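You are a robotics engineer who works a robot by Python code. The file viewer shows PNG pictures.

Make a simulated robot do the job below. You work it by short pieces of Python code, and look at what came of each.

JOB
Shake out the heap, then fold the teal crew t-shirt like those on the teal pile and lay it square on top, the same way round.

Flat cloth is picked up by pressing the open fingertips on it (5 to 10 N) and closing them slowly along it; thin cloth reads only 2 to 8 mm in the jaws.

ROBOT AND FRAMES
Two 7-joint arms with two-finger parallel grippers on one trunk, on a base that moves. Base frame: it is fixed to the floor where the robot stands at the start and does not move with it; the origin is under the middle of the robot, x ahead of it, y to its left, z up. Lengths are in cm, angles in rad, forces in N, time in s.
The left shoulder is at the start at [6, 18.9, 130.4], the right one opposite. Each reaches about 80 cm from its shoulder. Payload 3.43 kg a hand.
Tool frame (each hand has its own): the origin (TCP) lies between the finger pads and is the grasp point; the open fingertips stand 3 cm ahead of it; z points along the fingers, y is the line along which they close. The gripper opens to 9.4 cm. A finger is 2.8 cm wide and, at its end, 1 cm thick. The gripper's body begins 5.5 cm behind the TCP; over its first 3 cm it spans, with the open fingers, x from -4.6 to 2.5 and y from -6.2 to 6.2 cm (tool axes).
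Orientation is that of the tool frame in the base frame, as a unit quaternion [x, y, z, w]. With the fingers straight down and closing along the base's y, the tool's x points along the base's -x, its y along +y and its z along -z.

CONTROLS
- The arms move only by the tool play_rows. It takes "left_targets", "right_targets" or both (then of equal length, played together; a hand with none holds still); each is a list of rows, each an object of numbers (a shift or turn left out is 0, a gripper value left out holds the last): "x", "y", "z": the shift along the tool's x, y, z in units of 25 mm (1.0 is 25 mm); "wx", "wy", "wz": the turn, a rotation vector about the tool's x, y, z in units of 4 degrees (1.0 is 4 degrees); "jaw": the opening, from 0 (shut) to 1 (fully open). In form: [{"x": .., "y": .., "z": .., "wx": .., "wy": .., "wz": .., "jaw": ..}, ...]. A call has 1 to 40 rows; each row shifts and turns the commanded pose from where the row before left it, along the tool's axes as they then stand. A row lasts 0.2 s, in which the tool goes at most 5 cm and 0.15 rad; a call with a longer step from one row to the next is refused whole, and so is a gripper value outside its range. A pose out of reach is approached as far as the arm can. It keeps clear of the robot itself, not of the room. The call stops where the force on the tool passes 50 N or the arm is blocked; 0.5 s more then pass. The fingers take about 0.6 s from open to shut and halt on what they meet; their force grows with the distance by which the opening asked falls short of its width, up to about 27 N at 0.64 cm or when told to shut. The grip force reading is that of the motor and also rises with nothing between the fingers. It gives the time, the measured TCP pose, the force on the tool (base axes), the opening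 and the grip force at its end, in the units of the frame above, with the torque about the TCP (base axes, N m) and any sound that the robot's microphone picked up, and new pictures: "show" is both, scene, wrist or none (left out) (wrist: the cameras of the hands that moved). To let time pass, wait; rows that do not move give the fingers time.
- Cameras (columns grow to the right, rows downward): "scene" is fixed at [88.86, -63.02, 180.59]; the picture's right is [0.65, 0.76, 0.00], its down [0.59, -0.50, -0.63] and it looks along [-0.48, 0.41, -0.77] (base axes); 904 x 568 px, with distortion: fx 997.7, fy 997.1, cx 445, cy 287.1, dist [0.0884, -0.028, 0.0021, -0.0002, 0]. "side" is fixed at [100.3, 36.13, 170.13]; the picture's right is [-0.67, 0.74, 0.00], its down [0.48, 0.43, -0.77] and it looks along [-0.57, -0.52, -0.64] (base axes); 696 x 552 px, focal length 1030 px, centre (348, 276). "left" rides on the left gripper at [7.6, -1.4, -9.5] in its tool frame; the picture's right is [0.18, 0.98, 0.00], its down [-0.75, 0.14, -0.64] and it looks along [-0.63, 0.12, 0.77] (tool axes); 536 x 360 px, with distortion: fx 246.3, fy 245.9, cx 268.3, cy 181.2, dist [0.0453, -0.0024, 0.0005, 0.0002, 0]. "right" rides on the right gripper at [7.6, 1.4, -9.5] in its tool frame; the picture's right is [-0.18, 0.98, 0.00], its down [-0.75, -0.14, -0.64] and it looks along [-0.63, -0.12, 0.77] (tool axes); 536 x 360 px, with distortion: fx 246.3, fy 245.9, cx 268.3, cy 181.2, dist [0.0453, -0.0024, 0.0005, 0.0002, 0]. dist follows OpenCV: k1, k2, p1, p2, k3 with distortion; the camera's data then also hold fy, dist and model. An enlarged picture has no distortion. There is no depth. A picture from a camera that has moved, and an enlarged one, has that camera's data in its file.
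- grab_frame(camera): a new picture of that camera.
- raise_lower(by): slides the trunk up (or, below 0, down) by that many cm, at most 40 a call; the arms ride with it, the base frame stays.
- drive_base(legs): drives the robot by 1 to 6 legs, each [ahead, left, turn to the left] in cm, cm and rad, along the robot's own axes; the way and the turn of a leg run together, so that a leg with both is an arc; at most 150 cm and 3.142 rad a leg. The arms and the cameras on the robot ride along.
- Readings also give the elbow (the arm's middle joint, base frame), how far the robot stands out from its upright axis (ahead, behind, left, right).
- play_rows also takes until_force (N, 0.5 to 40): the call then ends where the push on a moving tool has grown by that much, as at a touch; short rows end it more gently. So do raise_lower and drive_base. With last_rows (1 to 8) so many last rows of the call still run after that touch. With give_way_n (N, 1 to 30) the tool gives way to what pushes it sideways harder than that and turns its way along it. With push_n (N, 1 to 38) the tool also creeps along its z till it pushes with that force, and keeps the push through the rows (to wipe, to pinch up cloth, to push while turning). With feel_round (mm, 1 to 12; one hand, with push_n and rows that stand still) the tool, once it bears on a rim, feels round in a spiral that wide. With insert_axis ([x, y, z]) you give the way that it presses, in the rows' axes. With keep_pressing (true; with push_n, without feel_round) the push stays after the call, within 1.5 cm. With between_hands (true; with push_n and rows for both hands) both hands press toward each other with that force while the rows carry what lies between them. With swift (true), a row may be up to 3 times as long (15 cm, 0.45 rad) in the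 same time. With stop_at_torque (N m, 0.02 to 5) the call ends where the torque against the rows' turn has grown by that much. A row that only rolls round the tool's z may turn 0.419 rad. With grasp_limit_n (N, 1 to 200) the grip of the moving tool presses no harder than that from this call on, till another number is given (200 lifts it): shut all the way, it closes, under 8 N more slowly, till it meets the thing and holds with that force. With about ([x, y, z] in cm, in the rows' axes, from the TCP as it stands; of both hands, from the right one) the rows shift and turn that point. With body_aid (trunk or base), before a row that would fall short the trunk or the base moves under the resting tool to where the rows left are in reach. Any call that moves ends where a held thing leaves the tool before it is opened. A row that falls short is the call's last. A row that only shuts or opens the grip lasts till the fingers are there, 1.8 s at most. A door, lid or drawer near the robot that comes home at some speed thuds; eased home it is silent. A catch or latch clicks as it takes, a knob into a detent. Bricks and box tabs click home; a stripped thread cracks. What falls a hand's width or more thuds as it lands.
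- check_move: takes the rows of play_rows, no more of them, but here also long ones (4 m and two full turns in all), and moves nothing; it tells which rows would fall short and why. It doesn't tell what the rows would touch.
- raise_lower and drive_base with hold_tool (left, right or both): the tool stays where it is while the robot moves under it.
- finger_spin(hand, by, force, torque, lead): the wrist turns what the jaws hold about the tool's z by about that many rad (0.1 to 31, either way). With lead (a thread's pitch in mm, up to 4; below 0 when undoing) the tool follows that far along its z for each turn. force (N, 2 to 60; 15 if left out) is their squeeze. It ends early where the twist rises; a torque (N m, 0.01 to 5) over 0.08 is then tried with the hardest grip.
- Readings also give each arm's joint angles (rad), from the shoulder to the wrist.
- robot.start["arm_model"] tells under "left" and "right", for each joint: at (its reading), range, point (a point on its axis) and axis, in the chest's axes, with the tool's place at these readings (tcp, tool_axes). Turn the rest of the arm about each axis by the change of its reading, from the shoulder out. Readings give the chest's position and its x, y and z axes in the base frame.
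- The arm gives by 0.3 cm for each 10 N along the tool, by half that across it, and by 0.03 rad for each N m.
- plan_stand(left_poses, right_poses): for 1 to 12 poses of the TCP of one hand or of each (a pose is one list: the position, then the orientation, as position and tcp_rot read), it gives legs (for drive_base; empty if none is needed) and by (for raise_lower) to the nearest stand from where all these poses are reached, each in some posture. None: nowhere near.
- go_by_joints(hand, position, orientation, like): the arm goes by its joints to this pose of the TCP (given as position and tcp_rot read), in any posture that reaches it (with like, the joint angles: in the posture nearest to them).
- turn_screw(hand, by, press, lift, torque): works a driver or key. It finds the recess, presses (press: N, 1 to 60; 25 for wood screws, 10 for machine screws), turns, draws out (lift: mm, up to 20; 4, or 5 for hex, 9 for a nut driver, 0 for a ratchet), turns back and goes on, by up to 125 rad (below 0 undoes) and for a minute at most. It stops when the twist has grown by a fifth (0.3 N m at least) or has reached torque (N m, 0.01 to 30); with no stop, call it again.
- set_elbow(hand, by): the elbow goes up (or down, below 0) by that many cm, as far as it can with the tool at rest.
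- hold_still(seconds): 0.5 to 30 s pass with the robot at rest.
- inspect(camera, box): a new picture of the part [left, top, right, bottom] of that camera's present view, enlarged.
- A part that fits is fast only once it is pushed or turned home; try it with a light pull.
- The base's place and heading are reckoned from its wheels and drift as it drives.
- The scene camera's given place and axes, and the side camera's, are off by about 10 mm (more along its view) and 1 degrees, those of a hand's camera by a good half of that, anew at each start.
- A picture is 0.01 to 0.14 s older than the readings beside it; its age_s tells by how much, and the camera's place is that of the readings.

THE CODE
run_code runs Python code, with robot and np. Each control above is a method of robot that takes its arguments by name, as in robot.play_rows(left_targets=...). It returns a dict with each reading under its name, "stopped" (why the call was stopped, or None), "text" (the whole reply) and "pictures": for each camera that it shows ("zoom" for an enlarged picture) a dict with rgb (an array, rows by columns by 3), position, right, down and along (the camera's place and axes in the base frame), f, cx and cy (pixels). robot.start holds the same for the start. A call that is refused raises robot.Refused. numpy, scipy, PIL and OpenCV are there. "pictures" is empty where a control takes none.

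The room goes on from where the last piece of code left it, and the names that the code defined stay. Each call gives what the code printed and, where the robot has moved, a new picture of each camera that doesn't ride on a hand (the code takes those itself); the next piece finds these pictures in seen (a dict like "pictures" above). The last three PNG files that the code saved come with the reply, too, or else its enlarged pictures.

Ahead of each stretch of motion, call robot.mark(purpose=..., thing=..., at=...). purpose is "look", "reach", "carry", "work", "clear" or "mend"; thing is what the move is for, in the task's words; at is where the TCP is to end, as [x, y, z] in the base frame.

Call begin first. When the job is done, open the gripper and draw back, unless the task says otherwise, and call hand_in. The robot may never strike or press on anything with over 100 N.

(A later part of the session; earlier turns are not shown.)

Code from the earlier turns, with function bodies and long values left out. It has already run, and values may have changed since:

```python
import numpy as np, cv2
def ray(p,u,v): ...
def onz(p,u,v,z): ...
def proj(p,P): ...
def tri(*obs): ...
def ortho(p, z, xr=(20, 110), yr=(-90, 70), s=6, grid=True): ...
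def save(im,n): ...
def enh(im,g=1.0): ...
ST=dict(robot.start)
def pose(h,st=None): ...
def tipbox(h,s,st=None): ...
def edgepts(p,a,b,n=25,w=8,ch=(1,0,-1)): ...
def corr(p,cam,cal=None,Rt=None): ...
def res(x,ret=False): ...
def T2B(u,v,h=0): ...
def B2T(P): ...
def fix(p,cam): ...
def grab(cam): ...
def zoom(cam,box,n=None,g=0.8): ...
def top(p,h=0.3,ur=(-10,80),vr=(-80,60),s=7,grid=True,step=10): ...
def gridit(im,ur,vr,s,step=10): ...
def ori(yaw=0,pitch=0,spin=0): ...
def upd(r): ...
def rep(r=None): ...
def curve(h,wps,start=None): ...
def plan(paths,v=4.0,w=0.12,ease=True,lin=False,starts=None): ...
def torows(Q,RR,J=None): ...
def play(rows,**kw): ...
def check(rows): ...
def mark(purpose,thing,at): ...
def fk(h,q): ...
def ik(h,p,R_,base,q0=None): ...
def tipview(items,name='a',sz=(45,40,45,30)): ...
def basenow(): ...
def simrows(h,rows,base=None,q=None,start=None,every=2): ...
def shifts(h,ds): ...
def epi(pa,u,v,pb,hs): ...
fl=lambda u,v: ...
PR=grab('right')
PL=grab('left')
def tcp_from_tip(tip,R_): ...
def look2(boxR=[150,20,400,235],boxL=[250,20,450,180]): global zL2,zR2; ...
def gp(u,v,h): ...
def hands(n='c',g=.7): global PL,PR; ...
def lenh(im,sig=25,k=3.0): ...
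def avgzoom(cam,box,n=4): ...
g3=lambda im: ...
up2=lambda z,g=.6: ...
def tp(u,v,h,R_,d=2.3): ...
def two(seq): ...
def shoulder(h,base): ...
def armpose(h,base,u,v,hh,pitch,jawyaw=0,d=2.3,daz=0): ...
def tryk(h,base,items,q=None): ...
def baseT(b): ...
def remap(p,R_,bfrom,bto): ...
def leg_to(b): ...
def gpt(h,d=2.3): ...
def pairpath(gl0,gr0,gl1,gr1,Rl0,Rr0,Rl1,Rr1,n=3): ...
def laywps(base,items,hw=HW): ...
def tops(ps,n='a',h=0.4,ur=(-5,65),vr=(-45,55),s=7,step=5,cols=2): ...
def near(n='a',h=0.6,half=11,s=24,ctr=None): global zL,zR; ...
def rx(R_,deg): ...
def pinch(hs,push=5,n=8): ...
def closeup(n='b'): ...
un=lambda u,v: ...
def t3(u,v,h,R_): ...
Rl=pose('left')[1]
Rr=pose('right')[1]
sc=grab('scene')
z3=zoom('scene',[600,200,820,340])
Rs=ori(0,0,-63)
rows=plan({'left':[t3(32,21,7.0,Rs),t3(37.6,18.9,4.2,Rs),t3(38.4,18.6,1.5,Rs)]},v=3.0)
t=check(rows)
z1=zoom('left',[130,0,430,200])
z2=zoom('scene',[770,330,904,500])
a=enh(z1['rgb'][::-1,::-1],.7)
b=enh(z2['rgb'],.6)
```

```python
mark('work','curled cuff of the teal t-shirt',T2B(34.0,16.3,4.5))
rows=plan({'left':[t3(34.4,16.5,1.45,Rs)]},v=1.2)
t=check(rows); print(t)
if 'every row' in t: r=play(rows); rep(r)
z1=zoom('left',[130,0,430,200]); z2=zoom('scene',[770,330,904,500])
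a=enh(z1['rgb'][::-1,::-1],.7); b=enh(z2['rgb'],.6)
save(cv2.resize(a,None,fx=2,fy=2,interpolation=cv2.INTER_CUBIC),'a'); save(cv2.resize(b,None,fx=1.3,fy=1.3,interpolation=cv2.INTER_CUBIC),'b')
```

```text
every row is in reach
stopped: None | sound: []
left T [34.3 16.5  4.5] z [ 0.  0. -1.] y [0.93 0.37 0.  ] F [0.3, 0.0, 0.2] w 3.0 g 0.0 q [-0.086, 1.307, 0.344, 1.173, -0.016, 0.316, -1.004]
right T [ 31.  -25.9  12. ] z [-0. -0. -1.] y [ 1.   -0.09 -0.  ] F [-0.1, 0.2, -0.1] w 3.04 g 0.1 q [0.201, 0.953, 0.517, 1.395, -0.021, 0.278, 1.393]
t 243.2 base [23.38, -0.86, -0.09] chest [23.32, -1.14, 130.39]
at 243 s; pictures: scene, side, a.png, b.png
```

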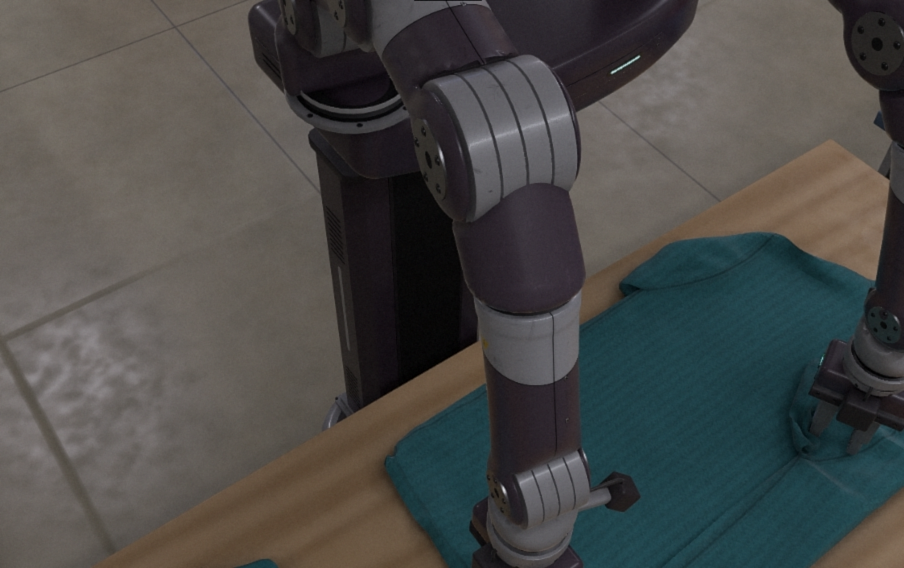

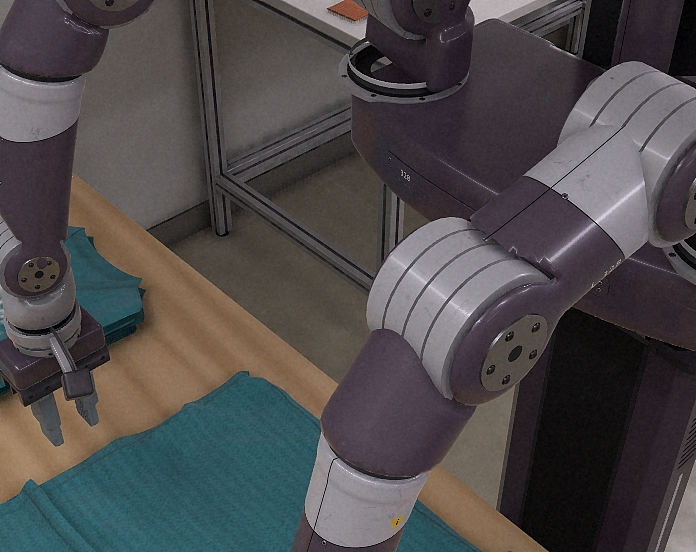

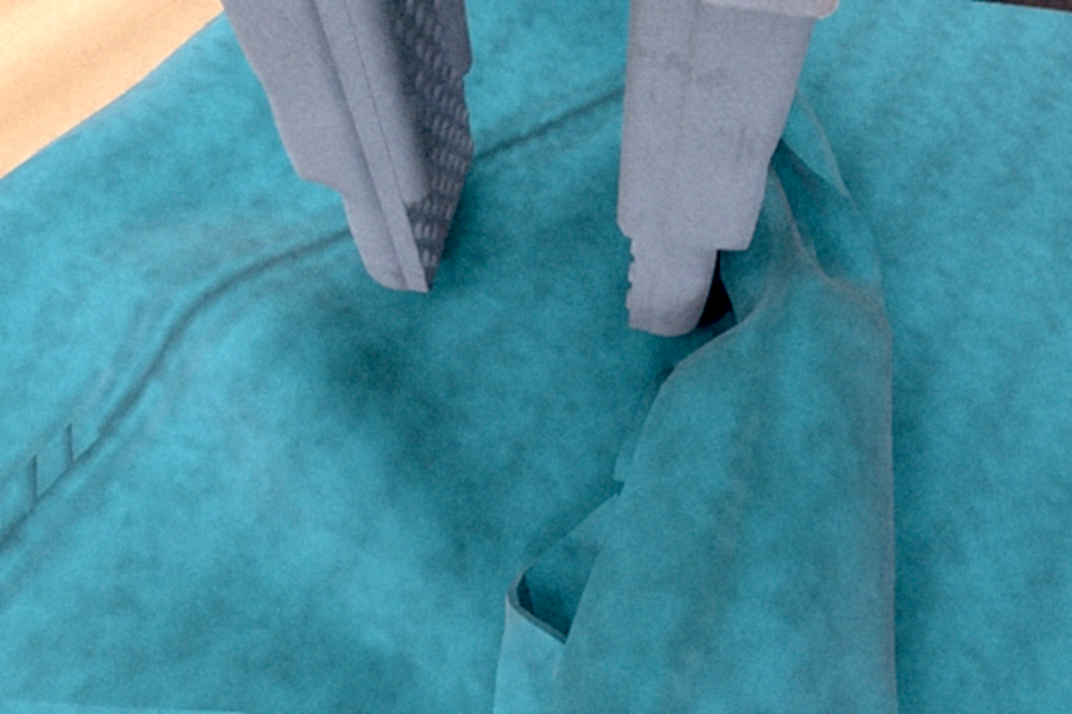

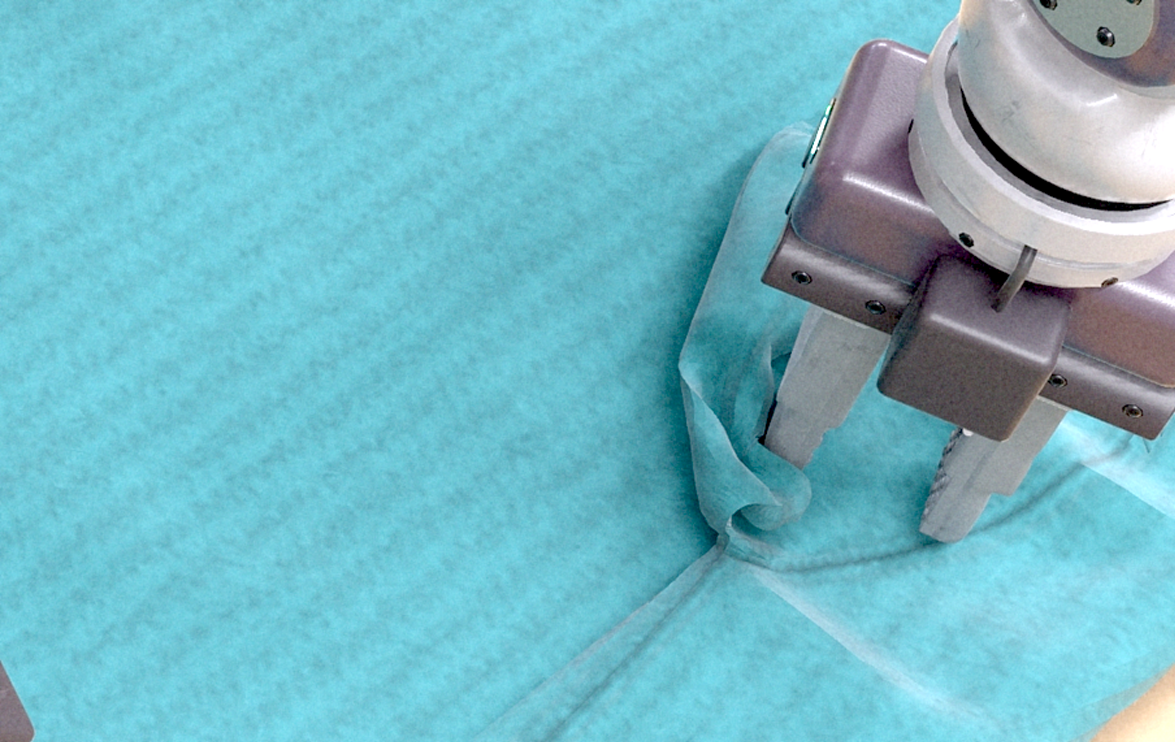

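```python
Rs2=ori(0,-6,-66); Rs3=ori(0,-10,-72)
rows=plan({'left':[t3(30.5,15.0,1.55,Rs),t3(27.2,13.9,1.9,Rs2),t3(24.5,14.2,4,Rs3),t3(23.5,17,9,Rs3)]},v=2.2)
t=check(rows); print(t)
if 'every row' in t: r=play(rows); rep(r)
z1=zoom('left',[130,0,536,260]); z2=zoom('scene',[740,300,904,500])
a=enh(z1['rgb'][::-1,::-1],.7); b=enh(z2['rgb'],.6)
save(cv2.resize(a,None,fx=2,fy=2,interpolation=cv2.INTER_CUBIC),'a'); save(cv2.resize(b,None,fx=1.3,fy=1.3,interpolation=cv2.INTER_CUBIC),'b')
```

```text
every row is in reach
stopped: None | sound: []
left T [24.1 17.1 11.8] z [-0.17  0.01 -0.99] y [ 0.96  0.23 -0.16] F [-0.3, 0.0, 0.0] w 3.0 g 0.0 q [-0.079, 0.935, 0.496, 1.58, 0.059, 0.3, -1.234]
right T [ 30.9 -25.9  12. ] z [-0. -0. -1.] y [ 1.   -0.09 -0.  ] F [-0.2, 0.1, -0.1] w 3.04 g 0.0 q [0.201, 0.955, 0.517, 1.393, -0.021, 0.279, 1.393]
t 245.9 base [23.38, -0.86, -0.09] chest [23.29, -1.14, 130.39]
at 246 s; pictures: scene, side, a.png, b.png
```

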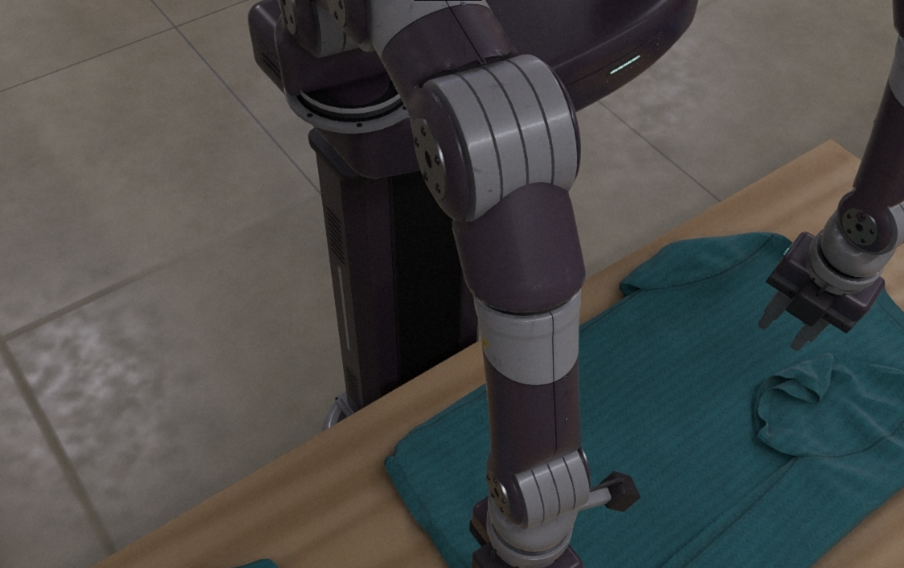

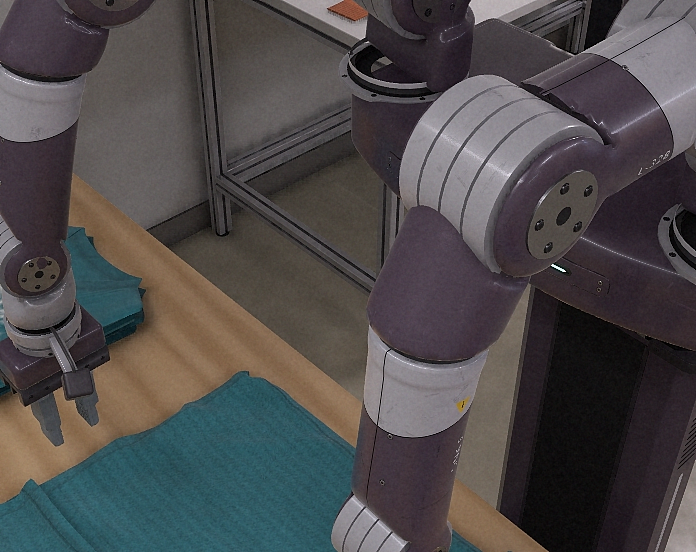

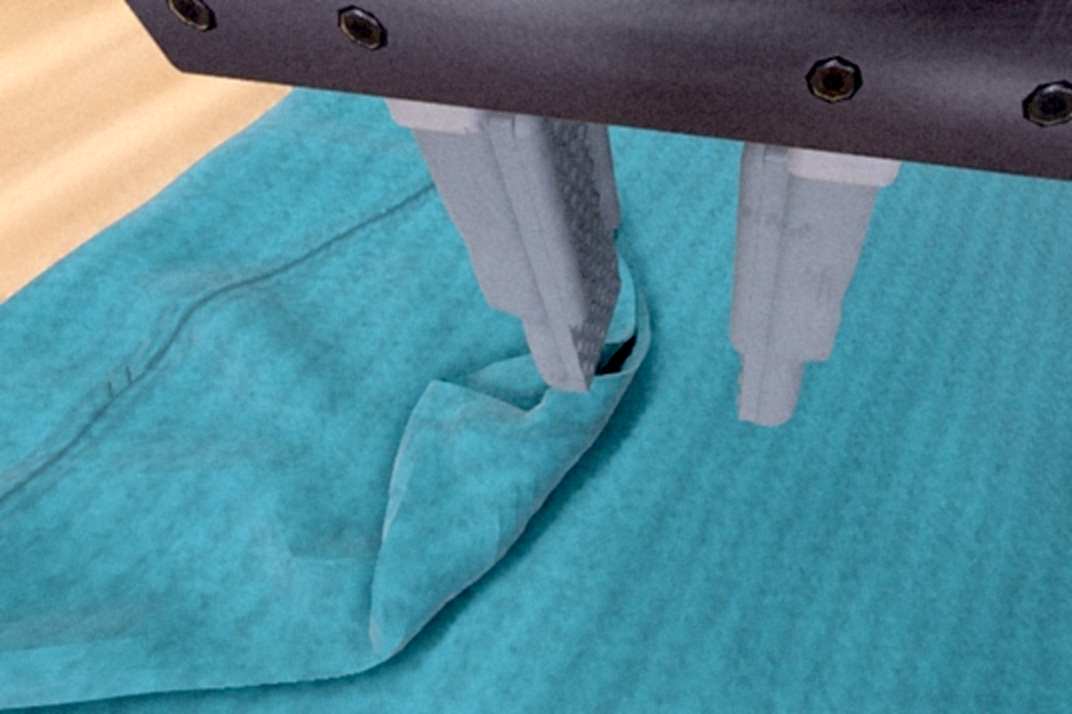

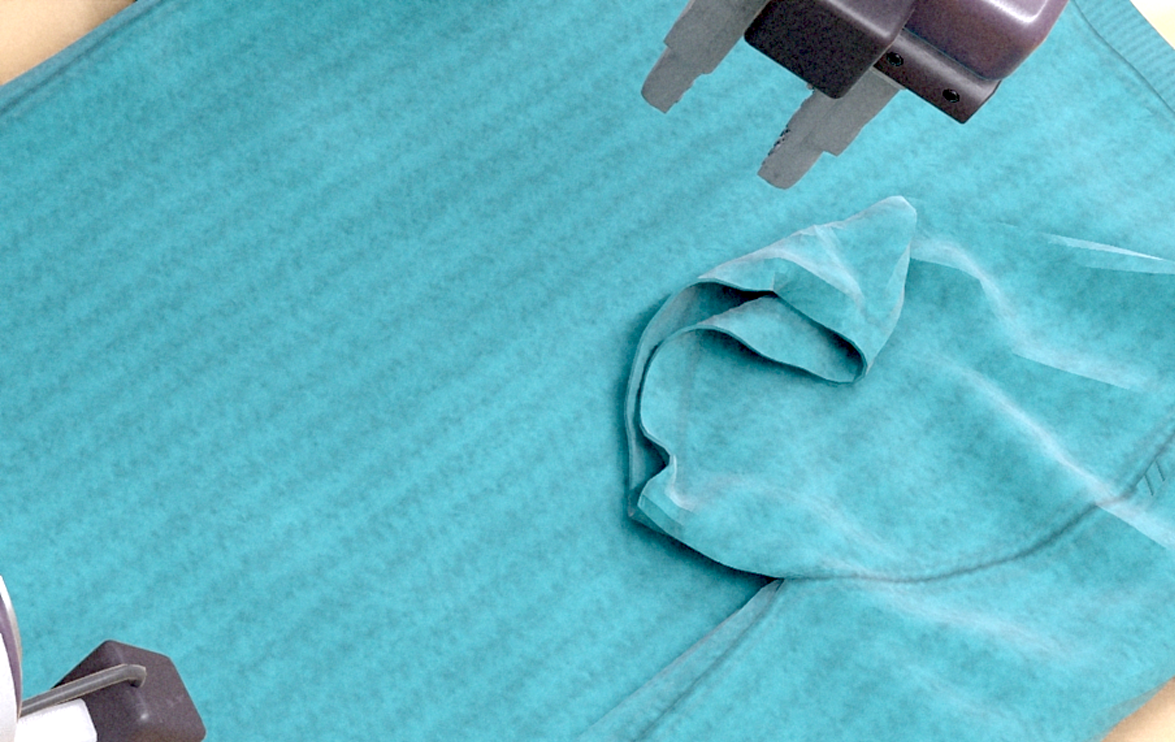

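```python
ur=(16,40);vr=(5,33)
ims=[gridit(enh(top(z,1.8,ur,vr,26,False),.7),ur,vr,26,2) for z in (z1,z2)]
save(np.hstack(ims),'a')
```

```text
at 246 s; pictures: a.png
```

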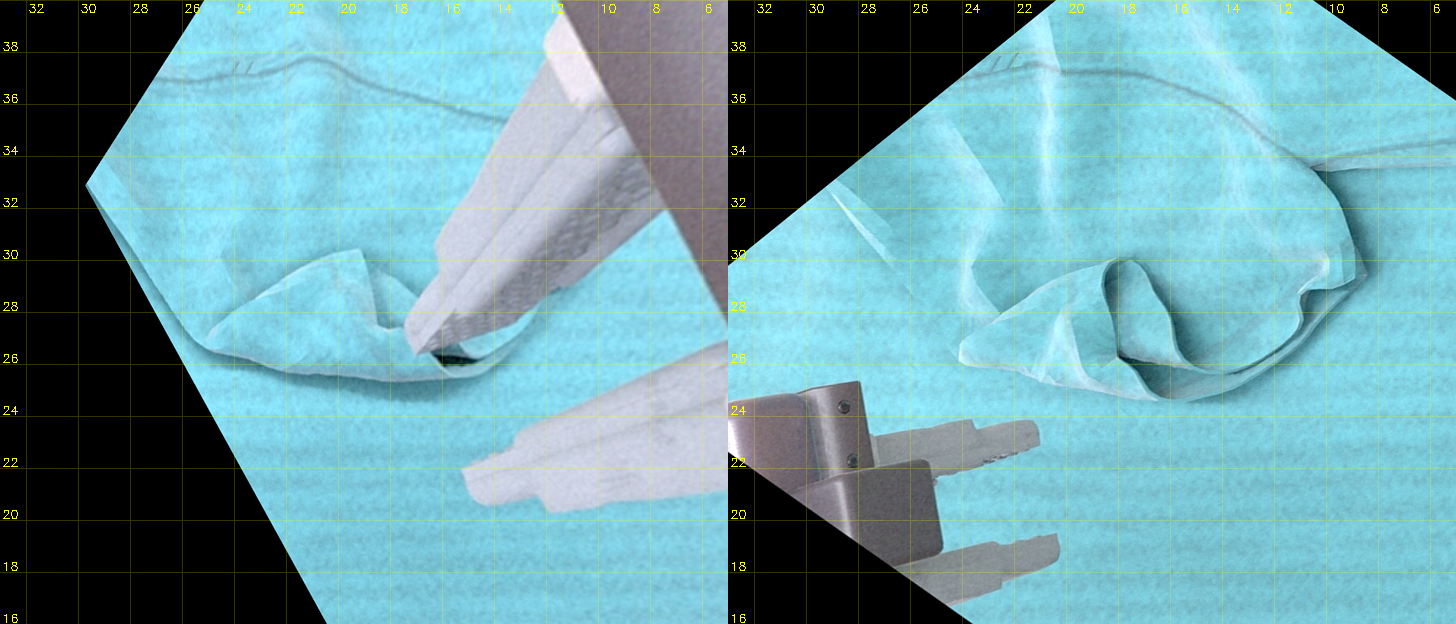

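```python
Ra=ori(0,0,-88);Rb_=ori(0,-8,-90);Rc=ori(0,-16,-90)
rows=plan({'left':[t3(30,19,6.0,ori(0,-3,-82))+(0.1,),t3(32.8,19.6,3.4,Ra)+(0.0,),t3(32.6,19.6,1.55,Ra)+(0.0,)]},v=3.0)
t=check(rows); print(t)
if 'every row' in t:
    mark('reach','curled cuff of the teal t-shirt',T2B(32.6,19.6,4.5)); r=play(rows); rep(r)
    mark('work','curled cuff of the teal t-shirt',T2B(18,20.3,11))
    rows=plan({'left':[t3(28.5,19.7,1.55,Ra),t3(24,20,1.6,Rb_),t3(20,20.3,1.8,Rc),t3(17.5,20.6,3.8,Rc),t3(17,21,8,Rc)]},v=2.2)
    t=check(rows); print(t)
    if 'every row' in t: r=play(rows); rep(r)
z1=zoom('left',[130,0,536,260]); z2=zoom('scene',[720,280,904,500])
a=enh(z1['rgb'][::-1,::-1],.7); b=enh(z2['rgb'],.6)
save(cv2.resize(a,None,fx=2,fy=2,interpolation=cv2.INTER_CUBIC),'a'); save(cv2.resize(b,None,fx=1.3,fy=1.3,interpolation=cv2.INTER_CUBIC),'b')
```

```text
every row is in reach
stopped: None | sound: []
left T [32.6 19.6  4.6] z [ 0.  0. -1.] y [ 1.   -0.05  0.  ] F [-0.1, 0.1, 0.1] w 0.0 g 21.2 q [-0.01, 1.244, 0.415, 1.229, -0.003, 0.25, -1.52]
right T [ 31.  -25.9  12. ] z [-0. -0. -1.] y [ 1.   -0.09 -0.  ] F [-0.2, 0.0, 0.0] w 3.04 g 0.0 q [0.201, 0.953, 0.517, 1.395, -0.021, 0.278, 1.393]
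t 248.0 base [23.38, -0.86, -0.09] chest [23.32, -1.13, 130.39]
every row is in reach
stopped: None | sound: []
left T [17.8 21.1 11. ] z [-0.28  0.02 -0.96] y [ 0.96 -0.09 -0.28] F [-0.2, 0.0, 0.1] w 0.0 g 20.9 q [0.038, 0.955, 0.518, 1.7, -0.026, 0.248, -1.588]
right T [ 30.9 -25.9  12. ] z [-0. -0. -1.] y [ 1.   -0.09 -0.  ] F [-0.1, 0.0, -0.2] w 3.04 g 0.1 q [0.201, 0.949, 0.55, 1.358, -0.021, 0.284, 1.393]
t 250.6 base [23.38, -0.86, -0.09] chest [23.27, -1.1, 130.74]
at 251 s; pictures: scene, side, a.png, b.png
```

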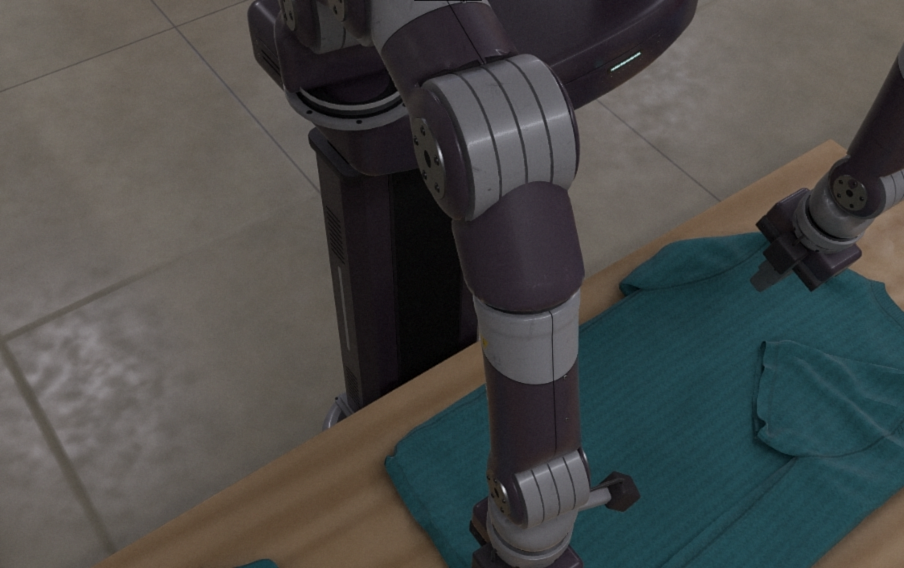

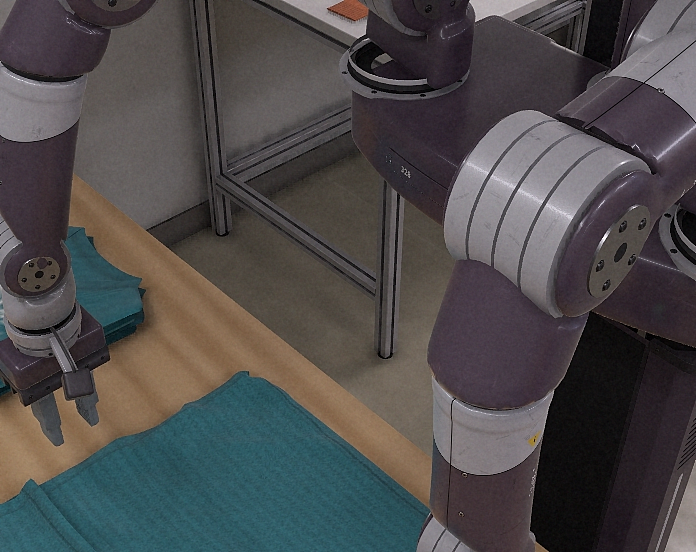

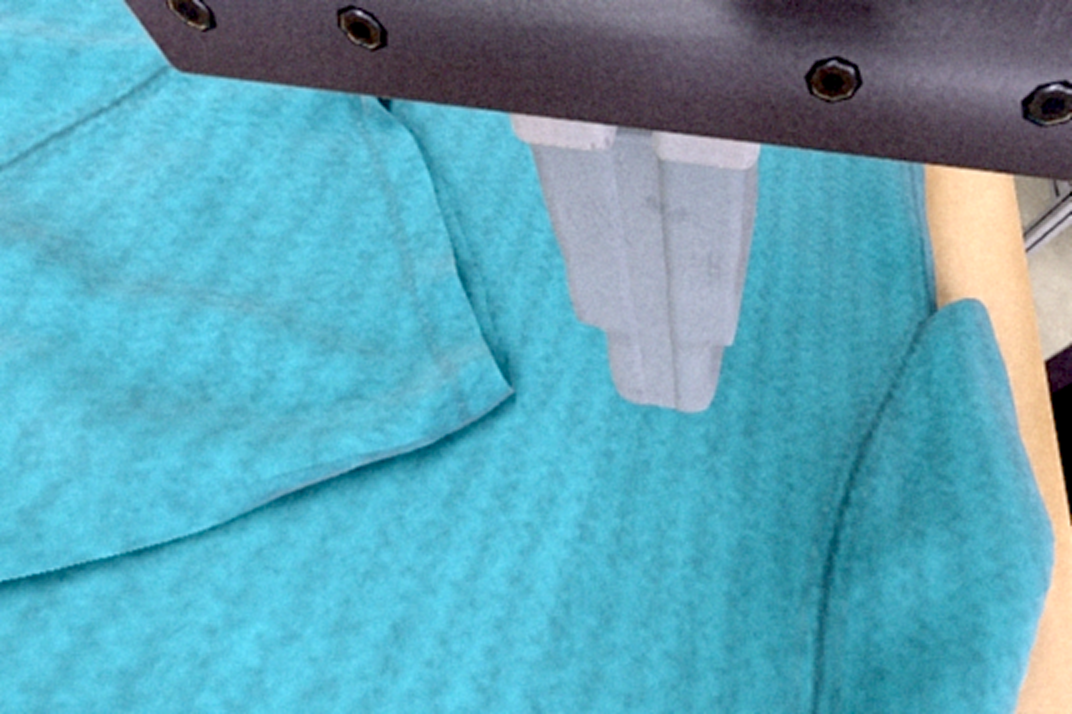

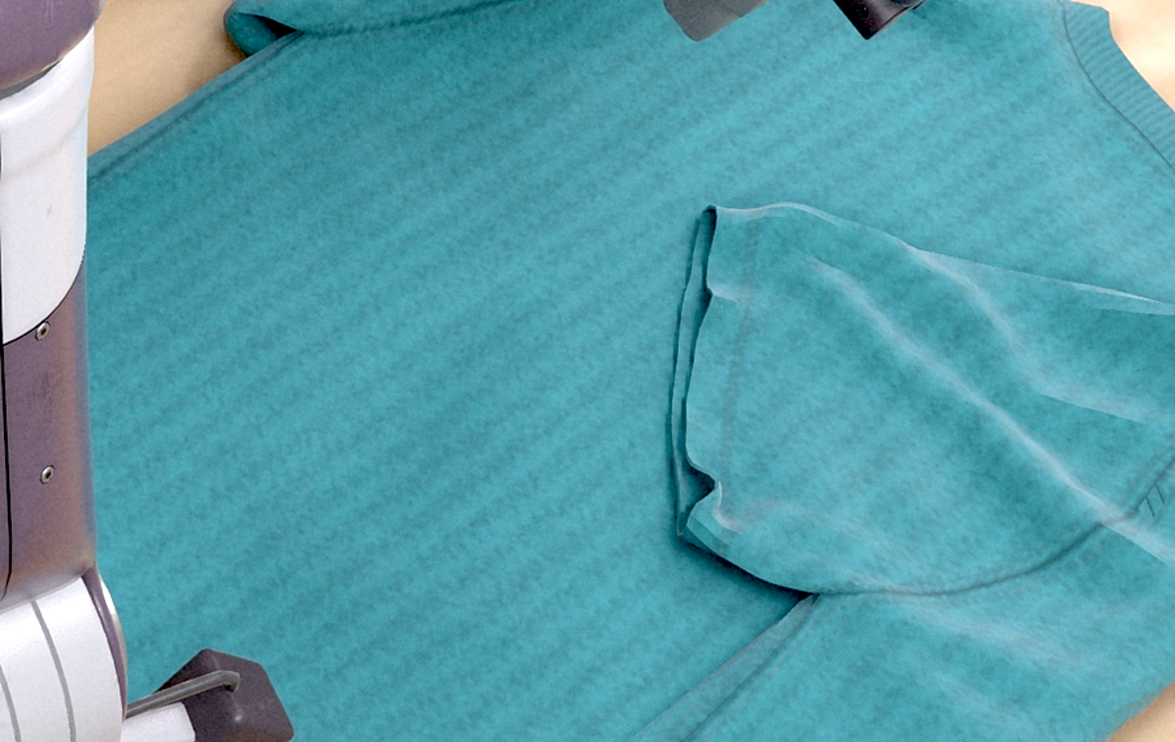

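```python
for bu in (-35,-37,-39):
  for z in (130.7,126):
    b=(bu,1.0,0,z); out=[]
    for h,v,its in (('left',22.5,[(4.5,.8,0),(9,7,0),(16,12,0),(27,3,0),(27,3,8)]),('right',-25,[(8.8,.8,0),(16,7,0),(23,3,0)])):
        q=np.array(ST[h+'_joint angles'])
        for u,hh,pt in its:
            p,R_=t3(u,v,hh,ori(0,pt,-90)); q,e=ik(h,p,R_,b,q); out.append('%.2f/%.2f/%.1f'%(q[5],q[3],e))
    print(bu,z,out)
sc=grab('scene'); sd=grab('side')
z3=zoom('scene',[600,200,820,340]); z4=zoom('scene',[360,400,480,500]); z5=zoom('side',[190,340,310,440])
ur=(-2,18)
save(np.hstack([gridit(enh(top(z3,1.5,ur,(8,38),24,False),.7),ur,(8,38),24,2),gridit(enh(top(z4,.6,ur,(-32,-16),24,False),.7),ur,(-32,-16),24,2),gridit(enh(top(z5,.6,ur,(-32,-16),24,False),.7),ur,(-32,-16),24,2)]),'a')
```

```text
-35 130.7 ['0.01/1.43/0.0', '0.19/1.46/0.0', '0.46/1.31/0.0', '0.93/0.44/1.3', '0.66/0.68/0.0', '0.20/1.19/0.0', '0.46/1.10/0.0', '0.80/0.60/0.0']
-35 126 ['0.03/1.58/0.0', '0.23/1.59/0.0', '0.51/1.41/0.0', '0.93/0.63/0.5', '0.61/0.93/0.0', '0.22/1.31/0.0', '0.50/1.19/0.0', '0.76/0.76/0.0']
-37 130.7 ['0.07/1.40/0.0', '0.25/1.42/0.0', '0.53/1.25/0.0', '0.93/0.37/2.6', '0.87/0.34/0.5', '0.27/1.13/0.0', '0.54/1.01/0.0', '0.93/0.49/0.4']
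-37 126 ['0.09/1.52/0.0', '0.29/1.52/0.0', '0.58/1.32/0.0', '0.93/0.56/1.7', '0.75/0.70/0.0', '0.28/1.25/0.0', '0.57/1.11/0.0', '0.89/0.61/0.0']
-39 130.7 ['0.14/1.34/0.0', '0.31/1.35/0.0', '0.60/1.15/0.0', '0.91/0.34/4.0', '0.83/0.34/1.9', '0.34/1.06/0.0', '0.62/0.92/0.0', '0.93/0.42/1.6']
-39 126 ['0.16/1.46/0.0', '0.35/1.44/0.0', '0.65/1.23/0.0', '0.93/0.48/2.9', '0.93/0.37/0.6', '0.35/1.18/0.0', '0.64/1.02/0.0', '0.93/0.62/0.7']
at 251 s; pictures: a.png
```

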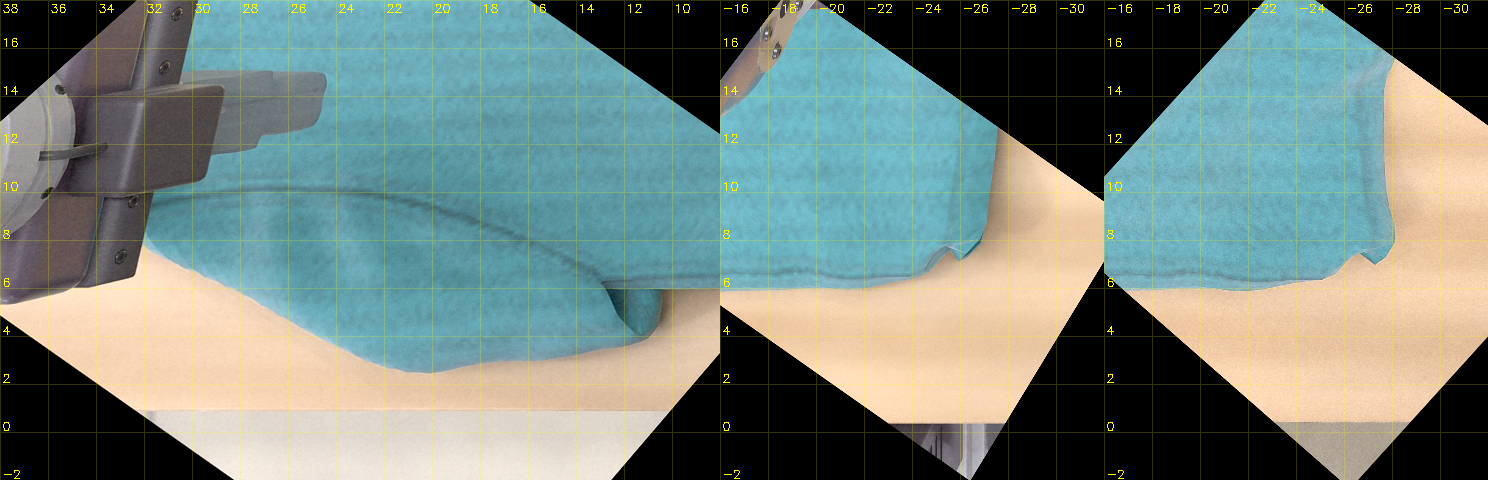

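```python
mark('reach','near side of the teal t-shirt',T2B(5.2,21.5,7))
r=upd(robot.drive_base(legs=[[-23.5,0,0]],hold_tool='left')); rep(r); print(basenow())
Rl=ori(0,-3,-90); Rr=ori(0,-3,-90)
print(rx(ori(0,0,-90),3).apply([0,0,1]).round(3), Rl.apply([0,0,1]).round(3))
rows=plan({'left':[t3(10,21.5,7,ori(0,-8,-90))+(0.4,),t3(5.2,21.5,4.2,Rl)+(0.62,)],'right':[t3(8.3,-24.9,6.5,Rr)+(0.55,),t3(8.3,-24.7,3.5,Rr)+(0.7,)]},v=3.5)
t=check(rows); print(t)
if 'every row' in t and not r['stopped']: r=play(rows); rep(r)
near('a',h=0.8)
```

```text
stopped: None | sound: ['cut short: leg 1']
left T [17.3 21.2 11. ] z [-0.28  0.02 -0.96] y [ 0.96 -0.09 -0.28] F [-0.2, -0.1, 0.2] w 0.0 g 21.0 q [0.021, 1.356, 0.164, 1.037, -0.009, 0.867, -1.593]
right T [ 12.9 -25.8  12. ] z [-0.   -0.01 -1.  ] y [ 1.   -0.09 -0.  ] F [-0.1, 0.0, -0.2] w 3.04 g 0.0 q [0.201, 0.948, 0.552, 1.36, -0.021, 0.283, 1.393]
t 254.6 base [5.07, 0.58, -0.086] chest [5.21, 0.46, 130.74]
(np.float64(-32.203359372767295), np.float64(0.9315526040528774), np.float64(0.2864788975654119), 130.74)
[-0.052  0.005 -0.999] [-0.052  0.005 -0.999]
every row is in reach
stopped: None | sound: []
left T [ 5.4 21.4  7.2] z [-0.05  0.01 -1.  ] y [ 0.99 -0.09 -0.05] F [-0.2, -0.1, 0.2] w 5.81 g 0.0 q [0.044, 1.044, 0.546, 1.557, -0.035, 0.042, -1.583]
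right T [  8.5 -24.7   6.5] z [-0.05  0.01 -1.  ] y [ 0.99 -0.09 -0.05] F [-0.1, 0.0, -0.2] w 6.63 g 0.0 q [0.195, 1.058, 0.614, 1.337, -0.04, 0.183, 1.421]
t 256.4 base [5.09, 0.58, -0.086] chest [5.24, 0.47, 130.74]
at 256 s; pictures: scene, side, a.png
```

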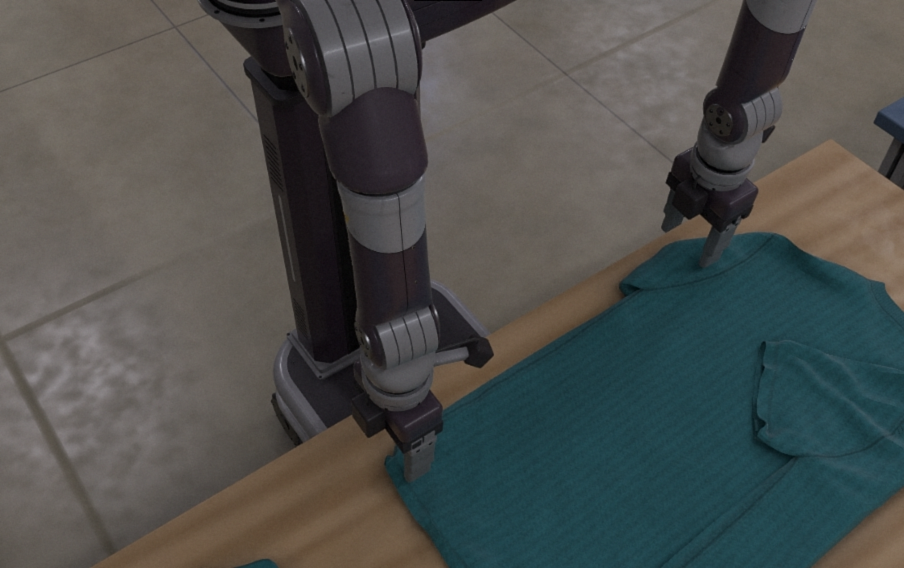

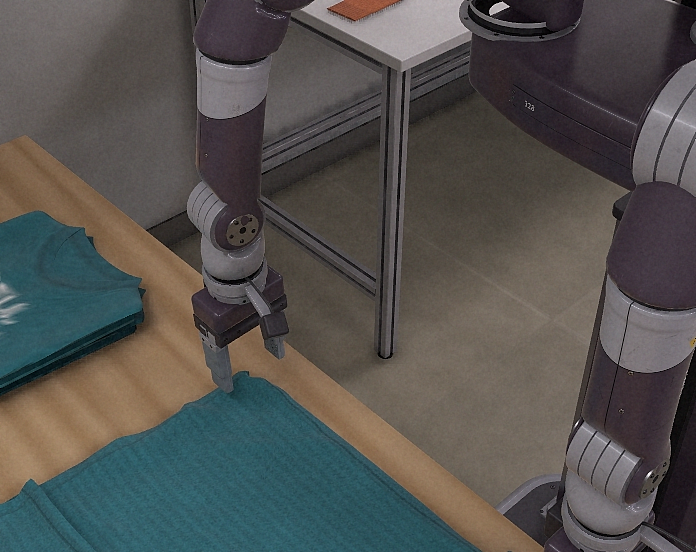

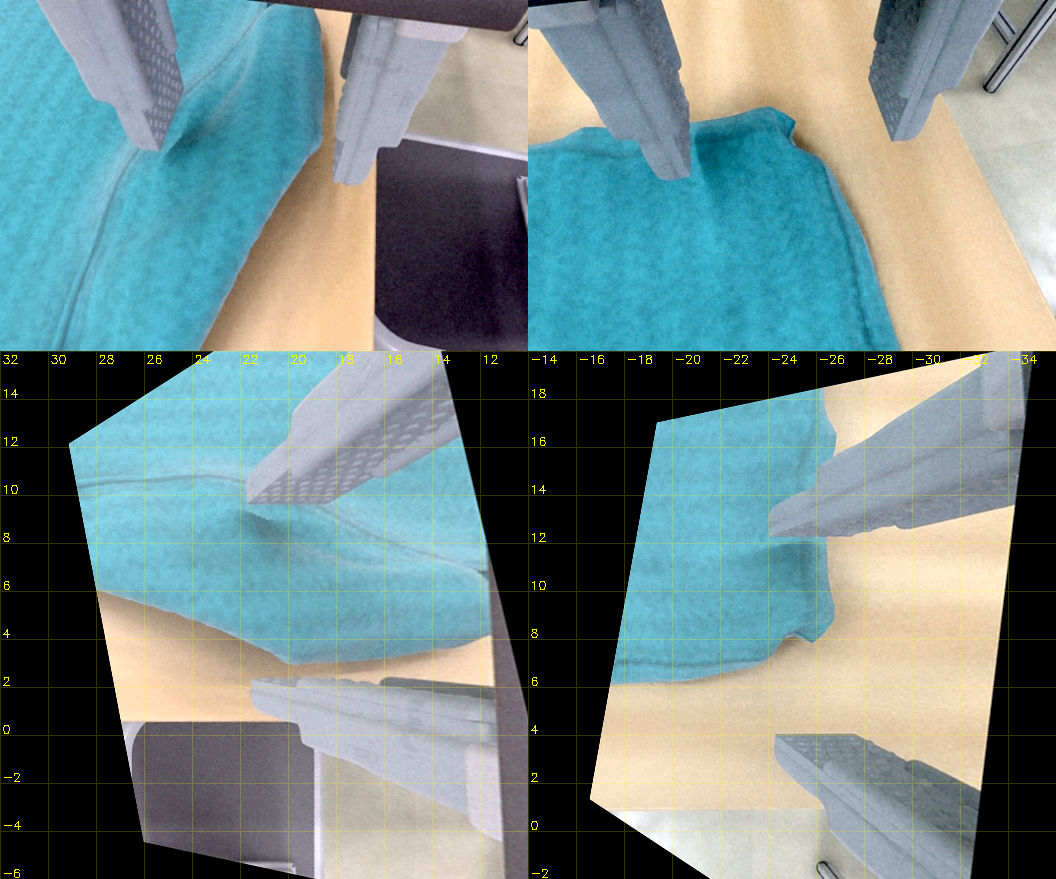

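```python
Rl=ori(0,-6,-90)
rows=plan({'left':[t3(4.5,20.6,3.0,Rl)+(0.52,),t3(4.5,20.6,1.05,Rl)+(0.52,)],'right':[t3(8.4,-24.4,2.5,Rr)+(0.64,),t3(8.4,-24.4,0.8,Rr)+(0.64,)]},v=1.5)
t=check(rows); print(t)
if 'every row' in t:
    r=play(rows); rep(r)
    if not r['stopped']:
        r=pinch(['left','right'],push=5); rep(r)
near('a',h=0.8)
```

```text
every row is in reach
stopped: None | sound: []
left T [ 4.8 20.7  4.1] z [-0.1   0.01 -0.99] y [ 0.99 -0.09 -0.1 ] F [0.1, -0.2, 1.8] w 4.91 g 0.1 q [0.017, 1.168, 0.518, 1.461, -0.042, 0.098, -1.555]
right T [  8.6 -24.4   3.8] z [-0.05  0.01 -1.  ] y [ 0.99 -0.09 -0.05] F [0.0, 0.0, 0.0] w 6.04 g 0.0 q [0.188, 1.152, 0.602, 1.26, -0.038, 0.176, 1.428]
t 257.6 base [5.09, 0.58, -0.086] chest [5.25, 0.46, 130.75]
stopped: None | sound: []
left T [ 4.8 20.7  3.7] z [-0.1   0.   -0.99] y [ 0.99 -0.09 -0.1 ] F [0.6, -0.5, 4.9] w 0.62 g 4.9 q [0.021, 1.19, 0.497, 1.463, 0.031, 0.091, -1.634]
right T [  8.5 -24.4   3.4] z [-0.05 -0.   -1.  ] y [ 0.99 -0.08 -0.05] F [-0.2, 0.0, 5.1] w 0.35 g 27.1 q [0.183, 1.169, 0.6, 1.246, -0.082, 0.176, 1.471]
t 267.3 base [5.09, 0.58, -0.086] chest [5.17, 0.47, 130.75]
at 267 s; pictures: scene, side, a.png
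```

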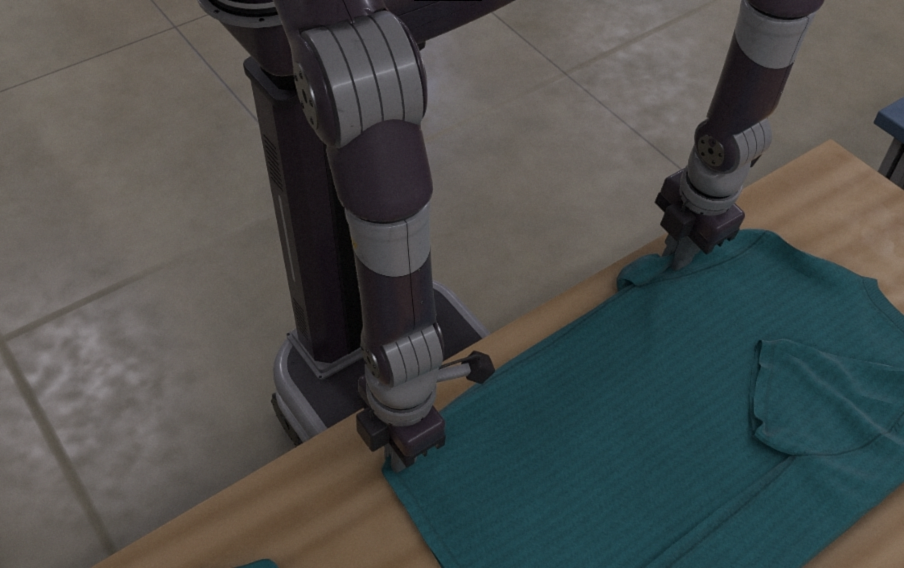

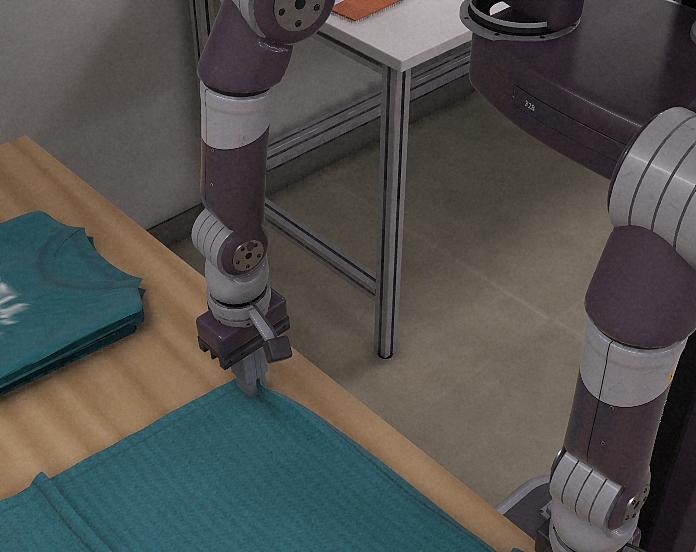

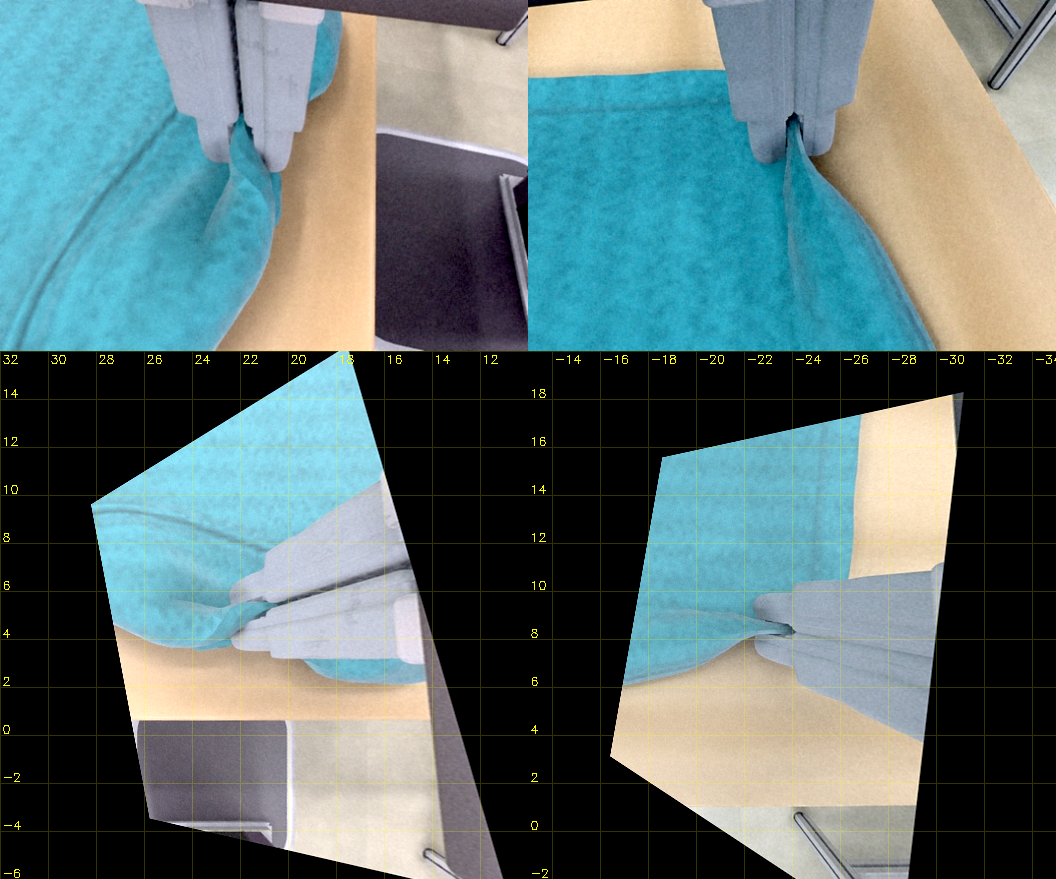

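```python
sc=grab('scene'); sd=grab('side')
ur=(0,50);vr=(-35,45)
save(np.vstack([gridit(enh(top(p,.8,ur,vr,14,False),.7),ur,vr,14,5) for p in (sc,sd)]),'a')
```

```text
at 267 s; pictures: a.png
```

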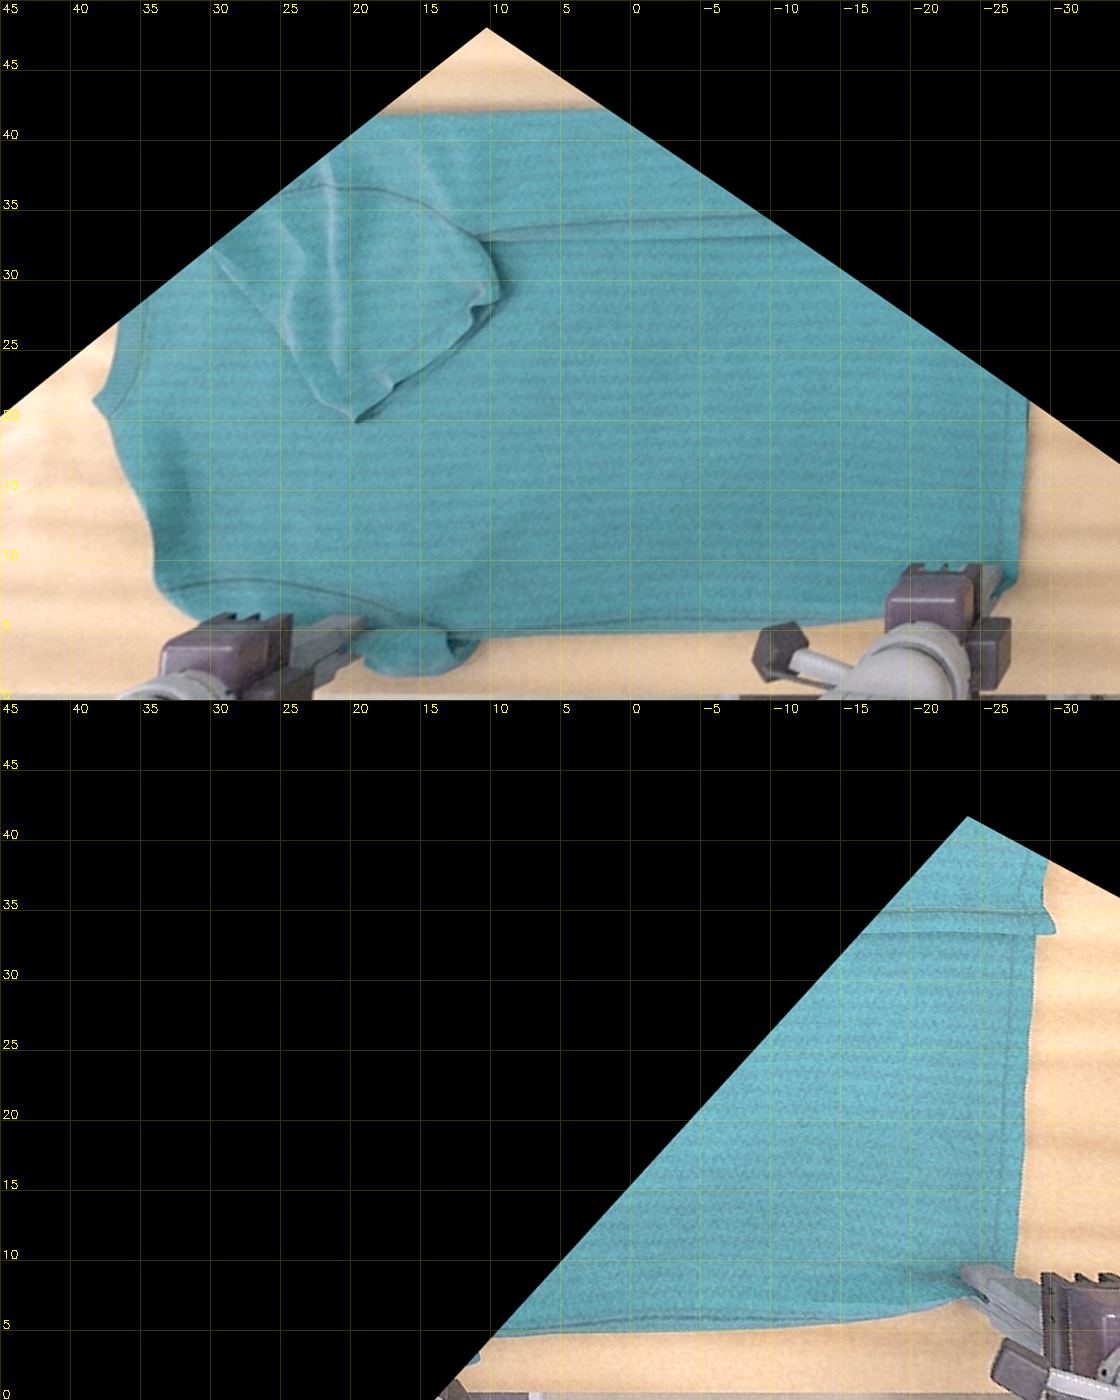

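```python
Rl=pose('left')[1];Rr=pose('right')[1]
rows=plan({'left':[t3(5.6,20.7,3.2,Rl),t3(8.5,20.7,7.0,Rl),t3(13.2,20.7,9.7,Rl),t3(17,20.7,8.0,Rl),t3(21.5,20.7,3.8,Rl)],
           'right':[t3(9.0,-24.4,2.4,Rr),t3(11,-24.4,4.9,Rr),t3(14.2,-24.4,6.6,Rr),t3(16.8,-24.4,5.6,Rr),t3(19.8,-24.4,3.0,Rr)]},v=2.2)
t=check(rows); print(t)
if 'every row' in t:
    mark('work','near side of the teal t-shirt',T2B(21.8,20.7,6.8)); r=play(rows); rep(r)
hands('c'); sc=grab('scene'); sd=grab('side')
ur=(0,50);vr=(-35,45)
save(np.vstack([gridit(enh(top(p,.8,ur,vr,14,False),.7),ur,vr,14,5) for p in (sc,sd)]),'a')
```

```text
every row is in reach
stopped: None | sound: []
left T [21.7 20.6  6.6] z [-0.1   0.01 -0.99] y [ 0.99 -0.09 -0.1 ] F [-0.2, -0.1, 0.3] w 0.59 g 3.7 q [0.01, 1.515, 0.126, 0.871, 0.0, 0.73, -1.59]
right T [ 20.  -24.4   5.8] z [-0.05  0.   -1.  ] y [ 0.99 -0.08 -0.05] F [-0.3, 0.1, -0.4] w 0.35 g 27.1 q [0.143, 1.382, 0.326, 0.904, -0.016, 0.581, 1.443]
t 270.4 base [5.09, 0.58, -0.086] chest [5.33, 0.41, 130.73]
at 271 s; pictures: scene, side, c.png, a.png
```

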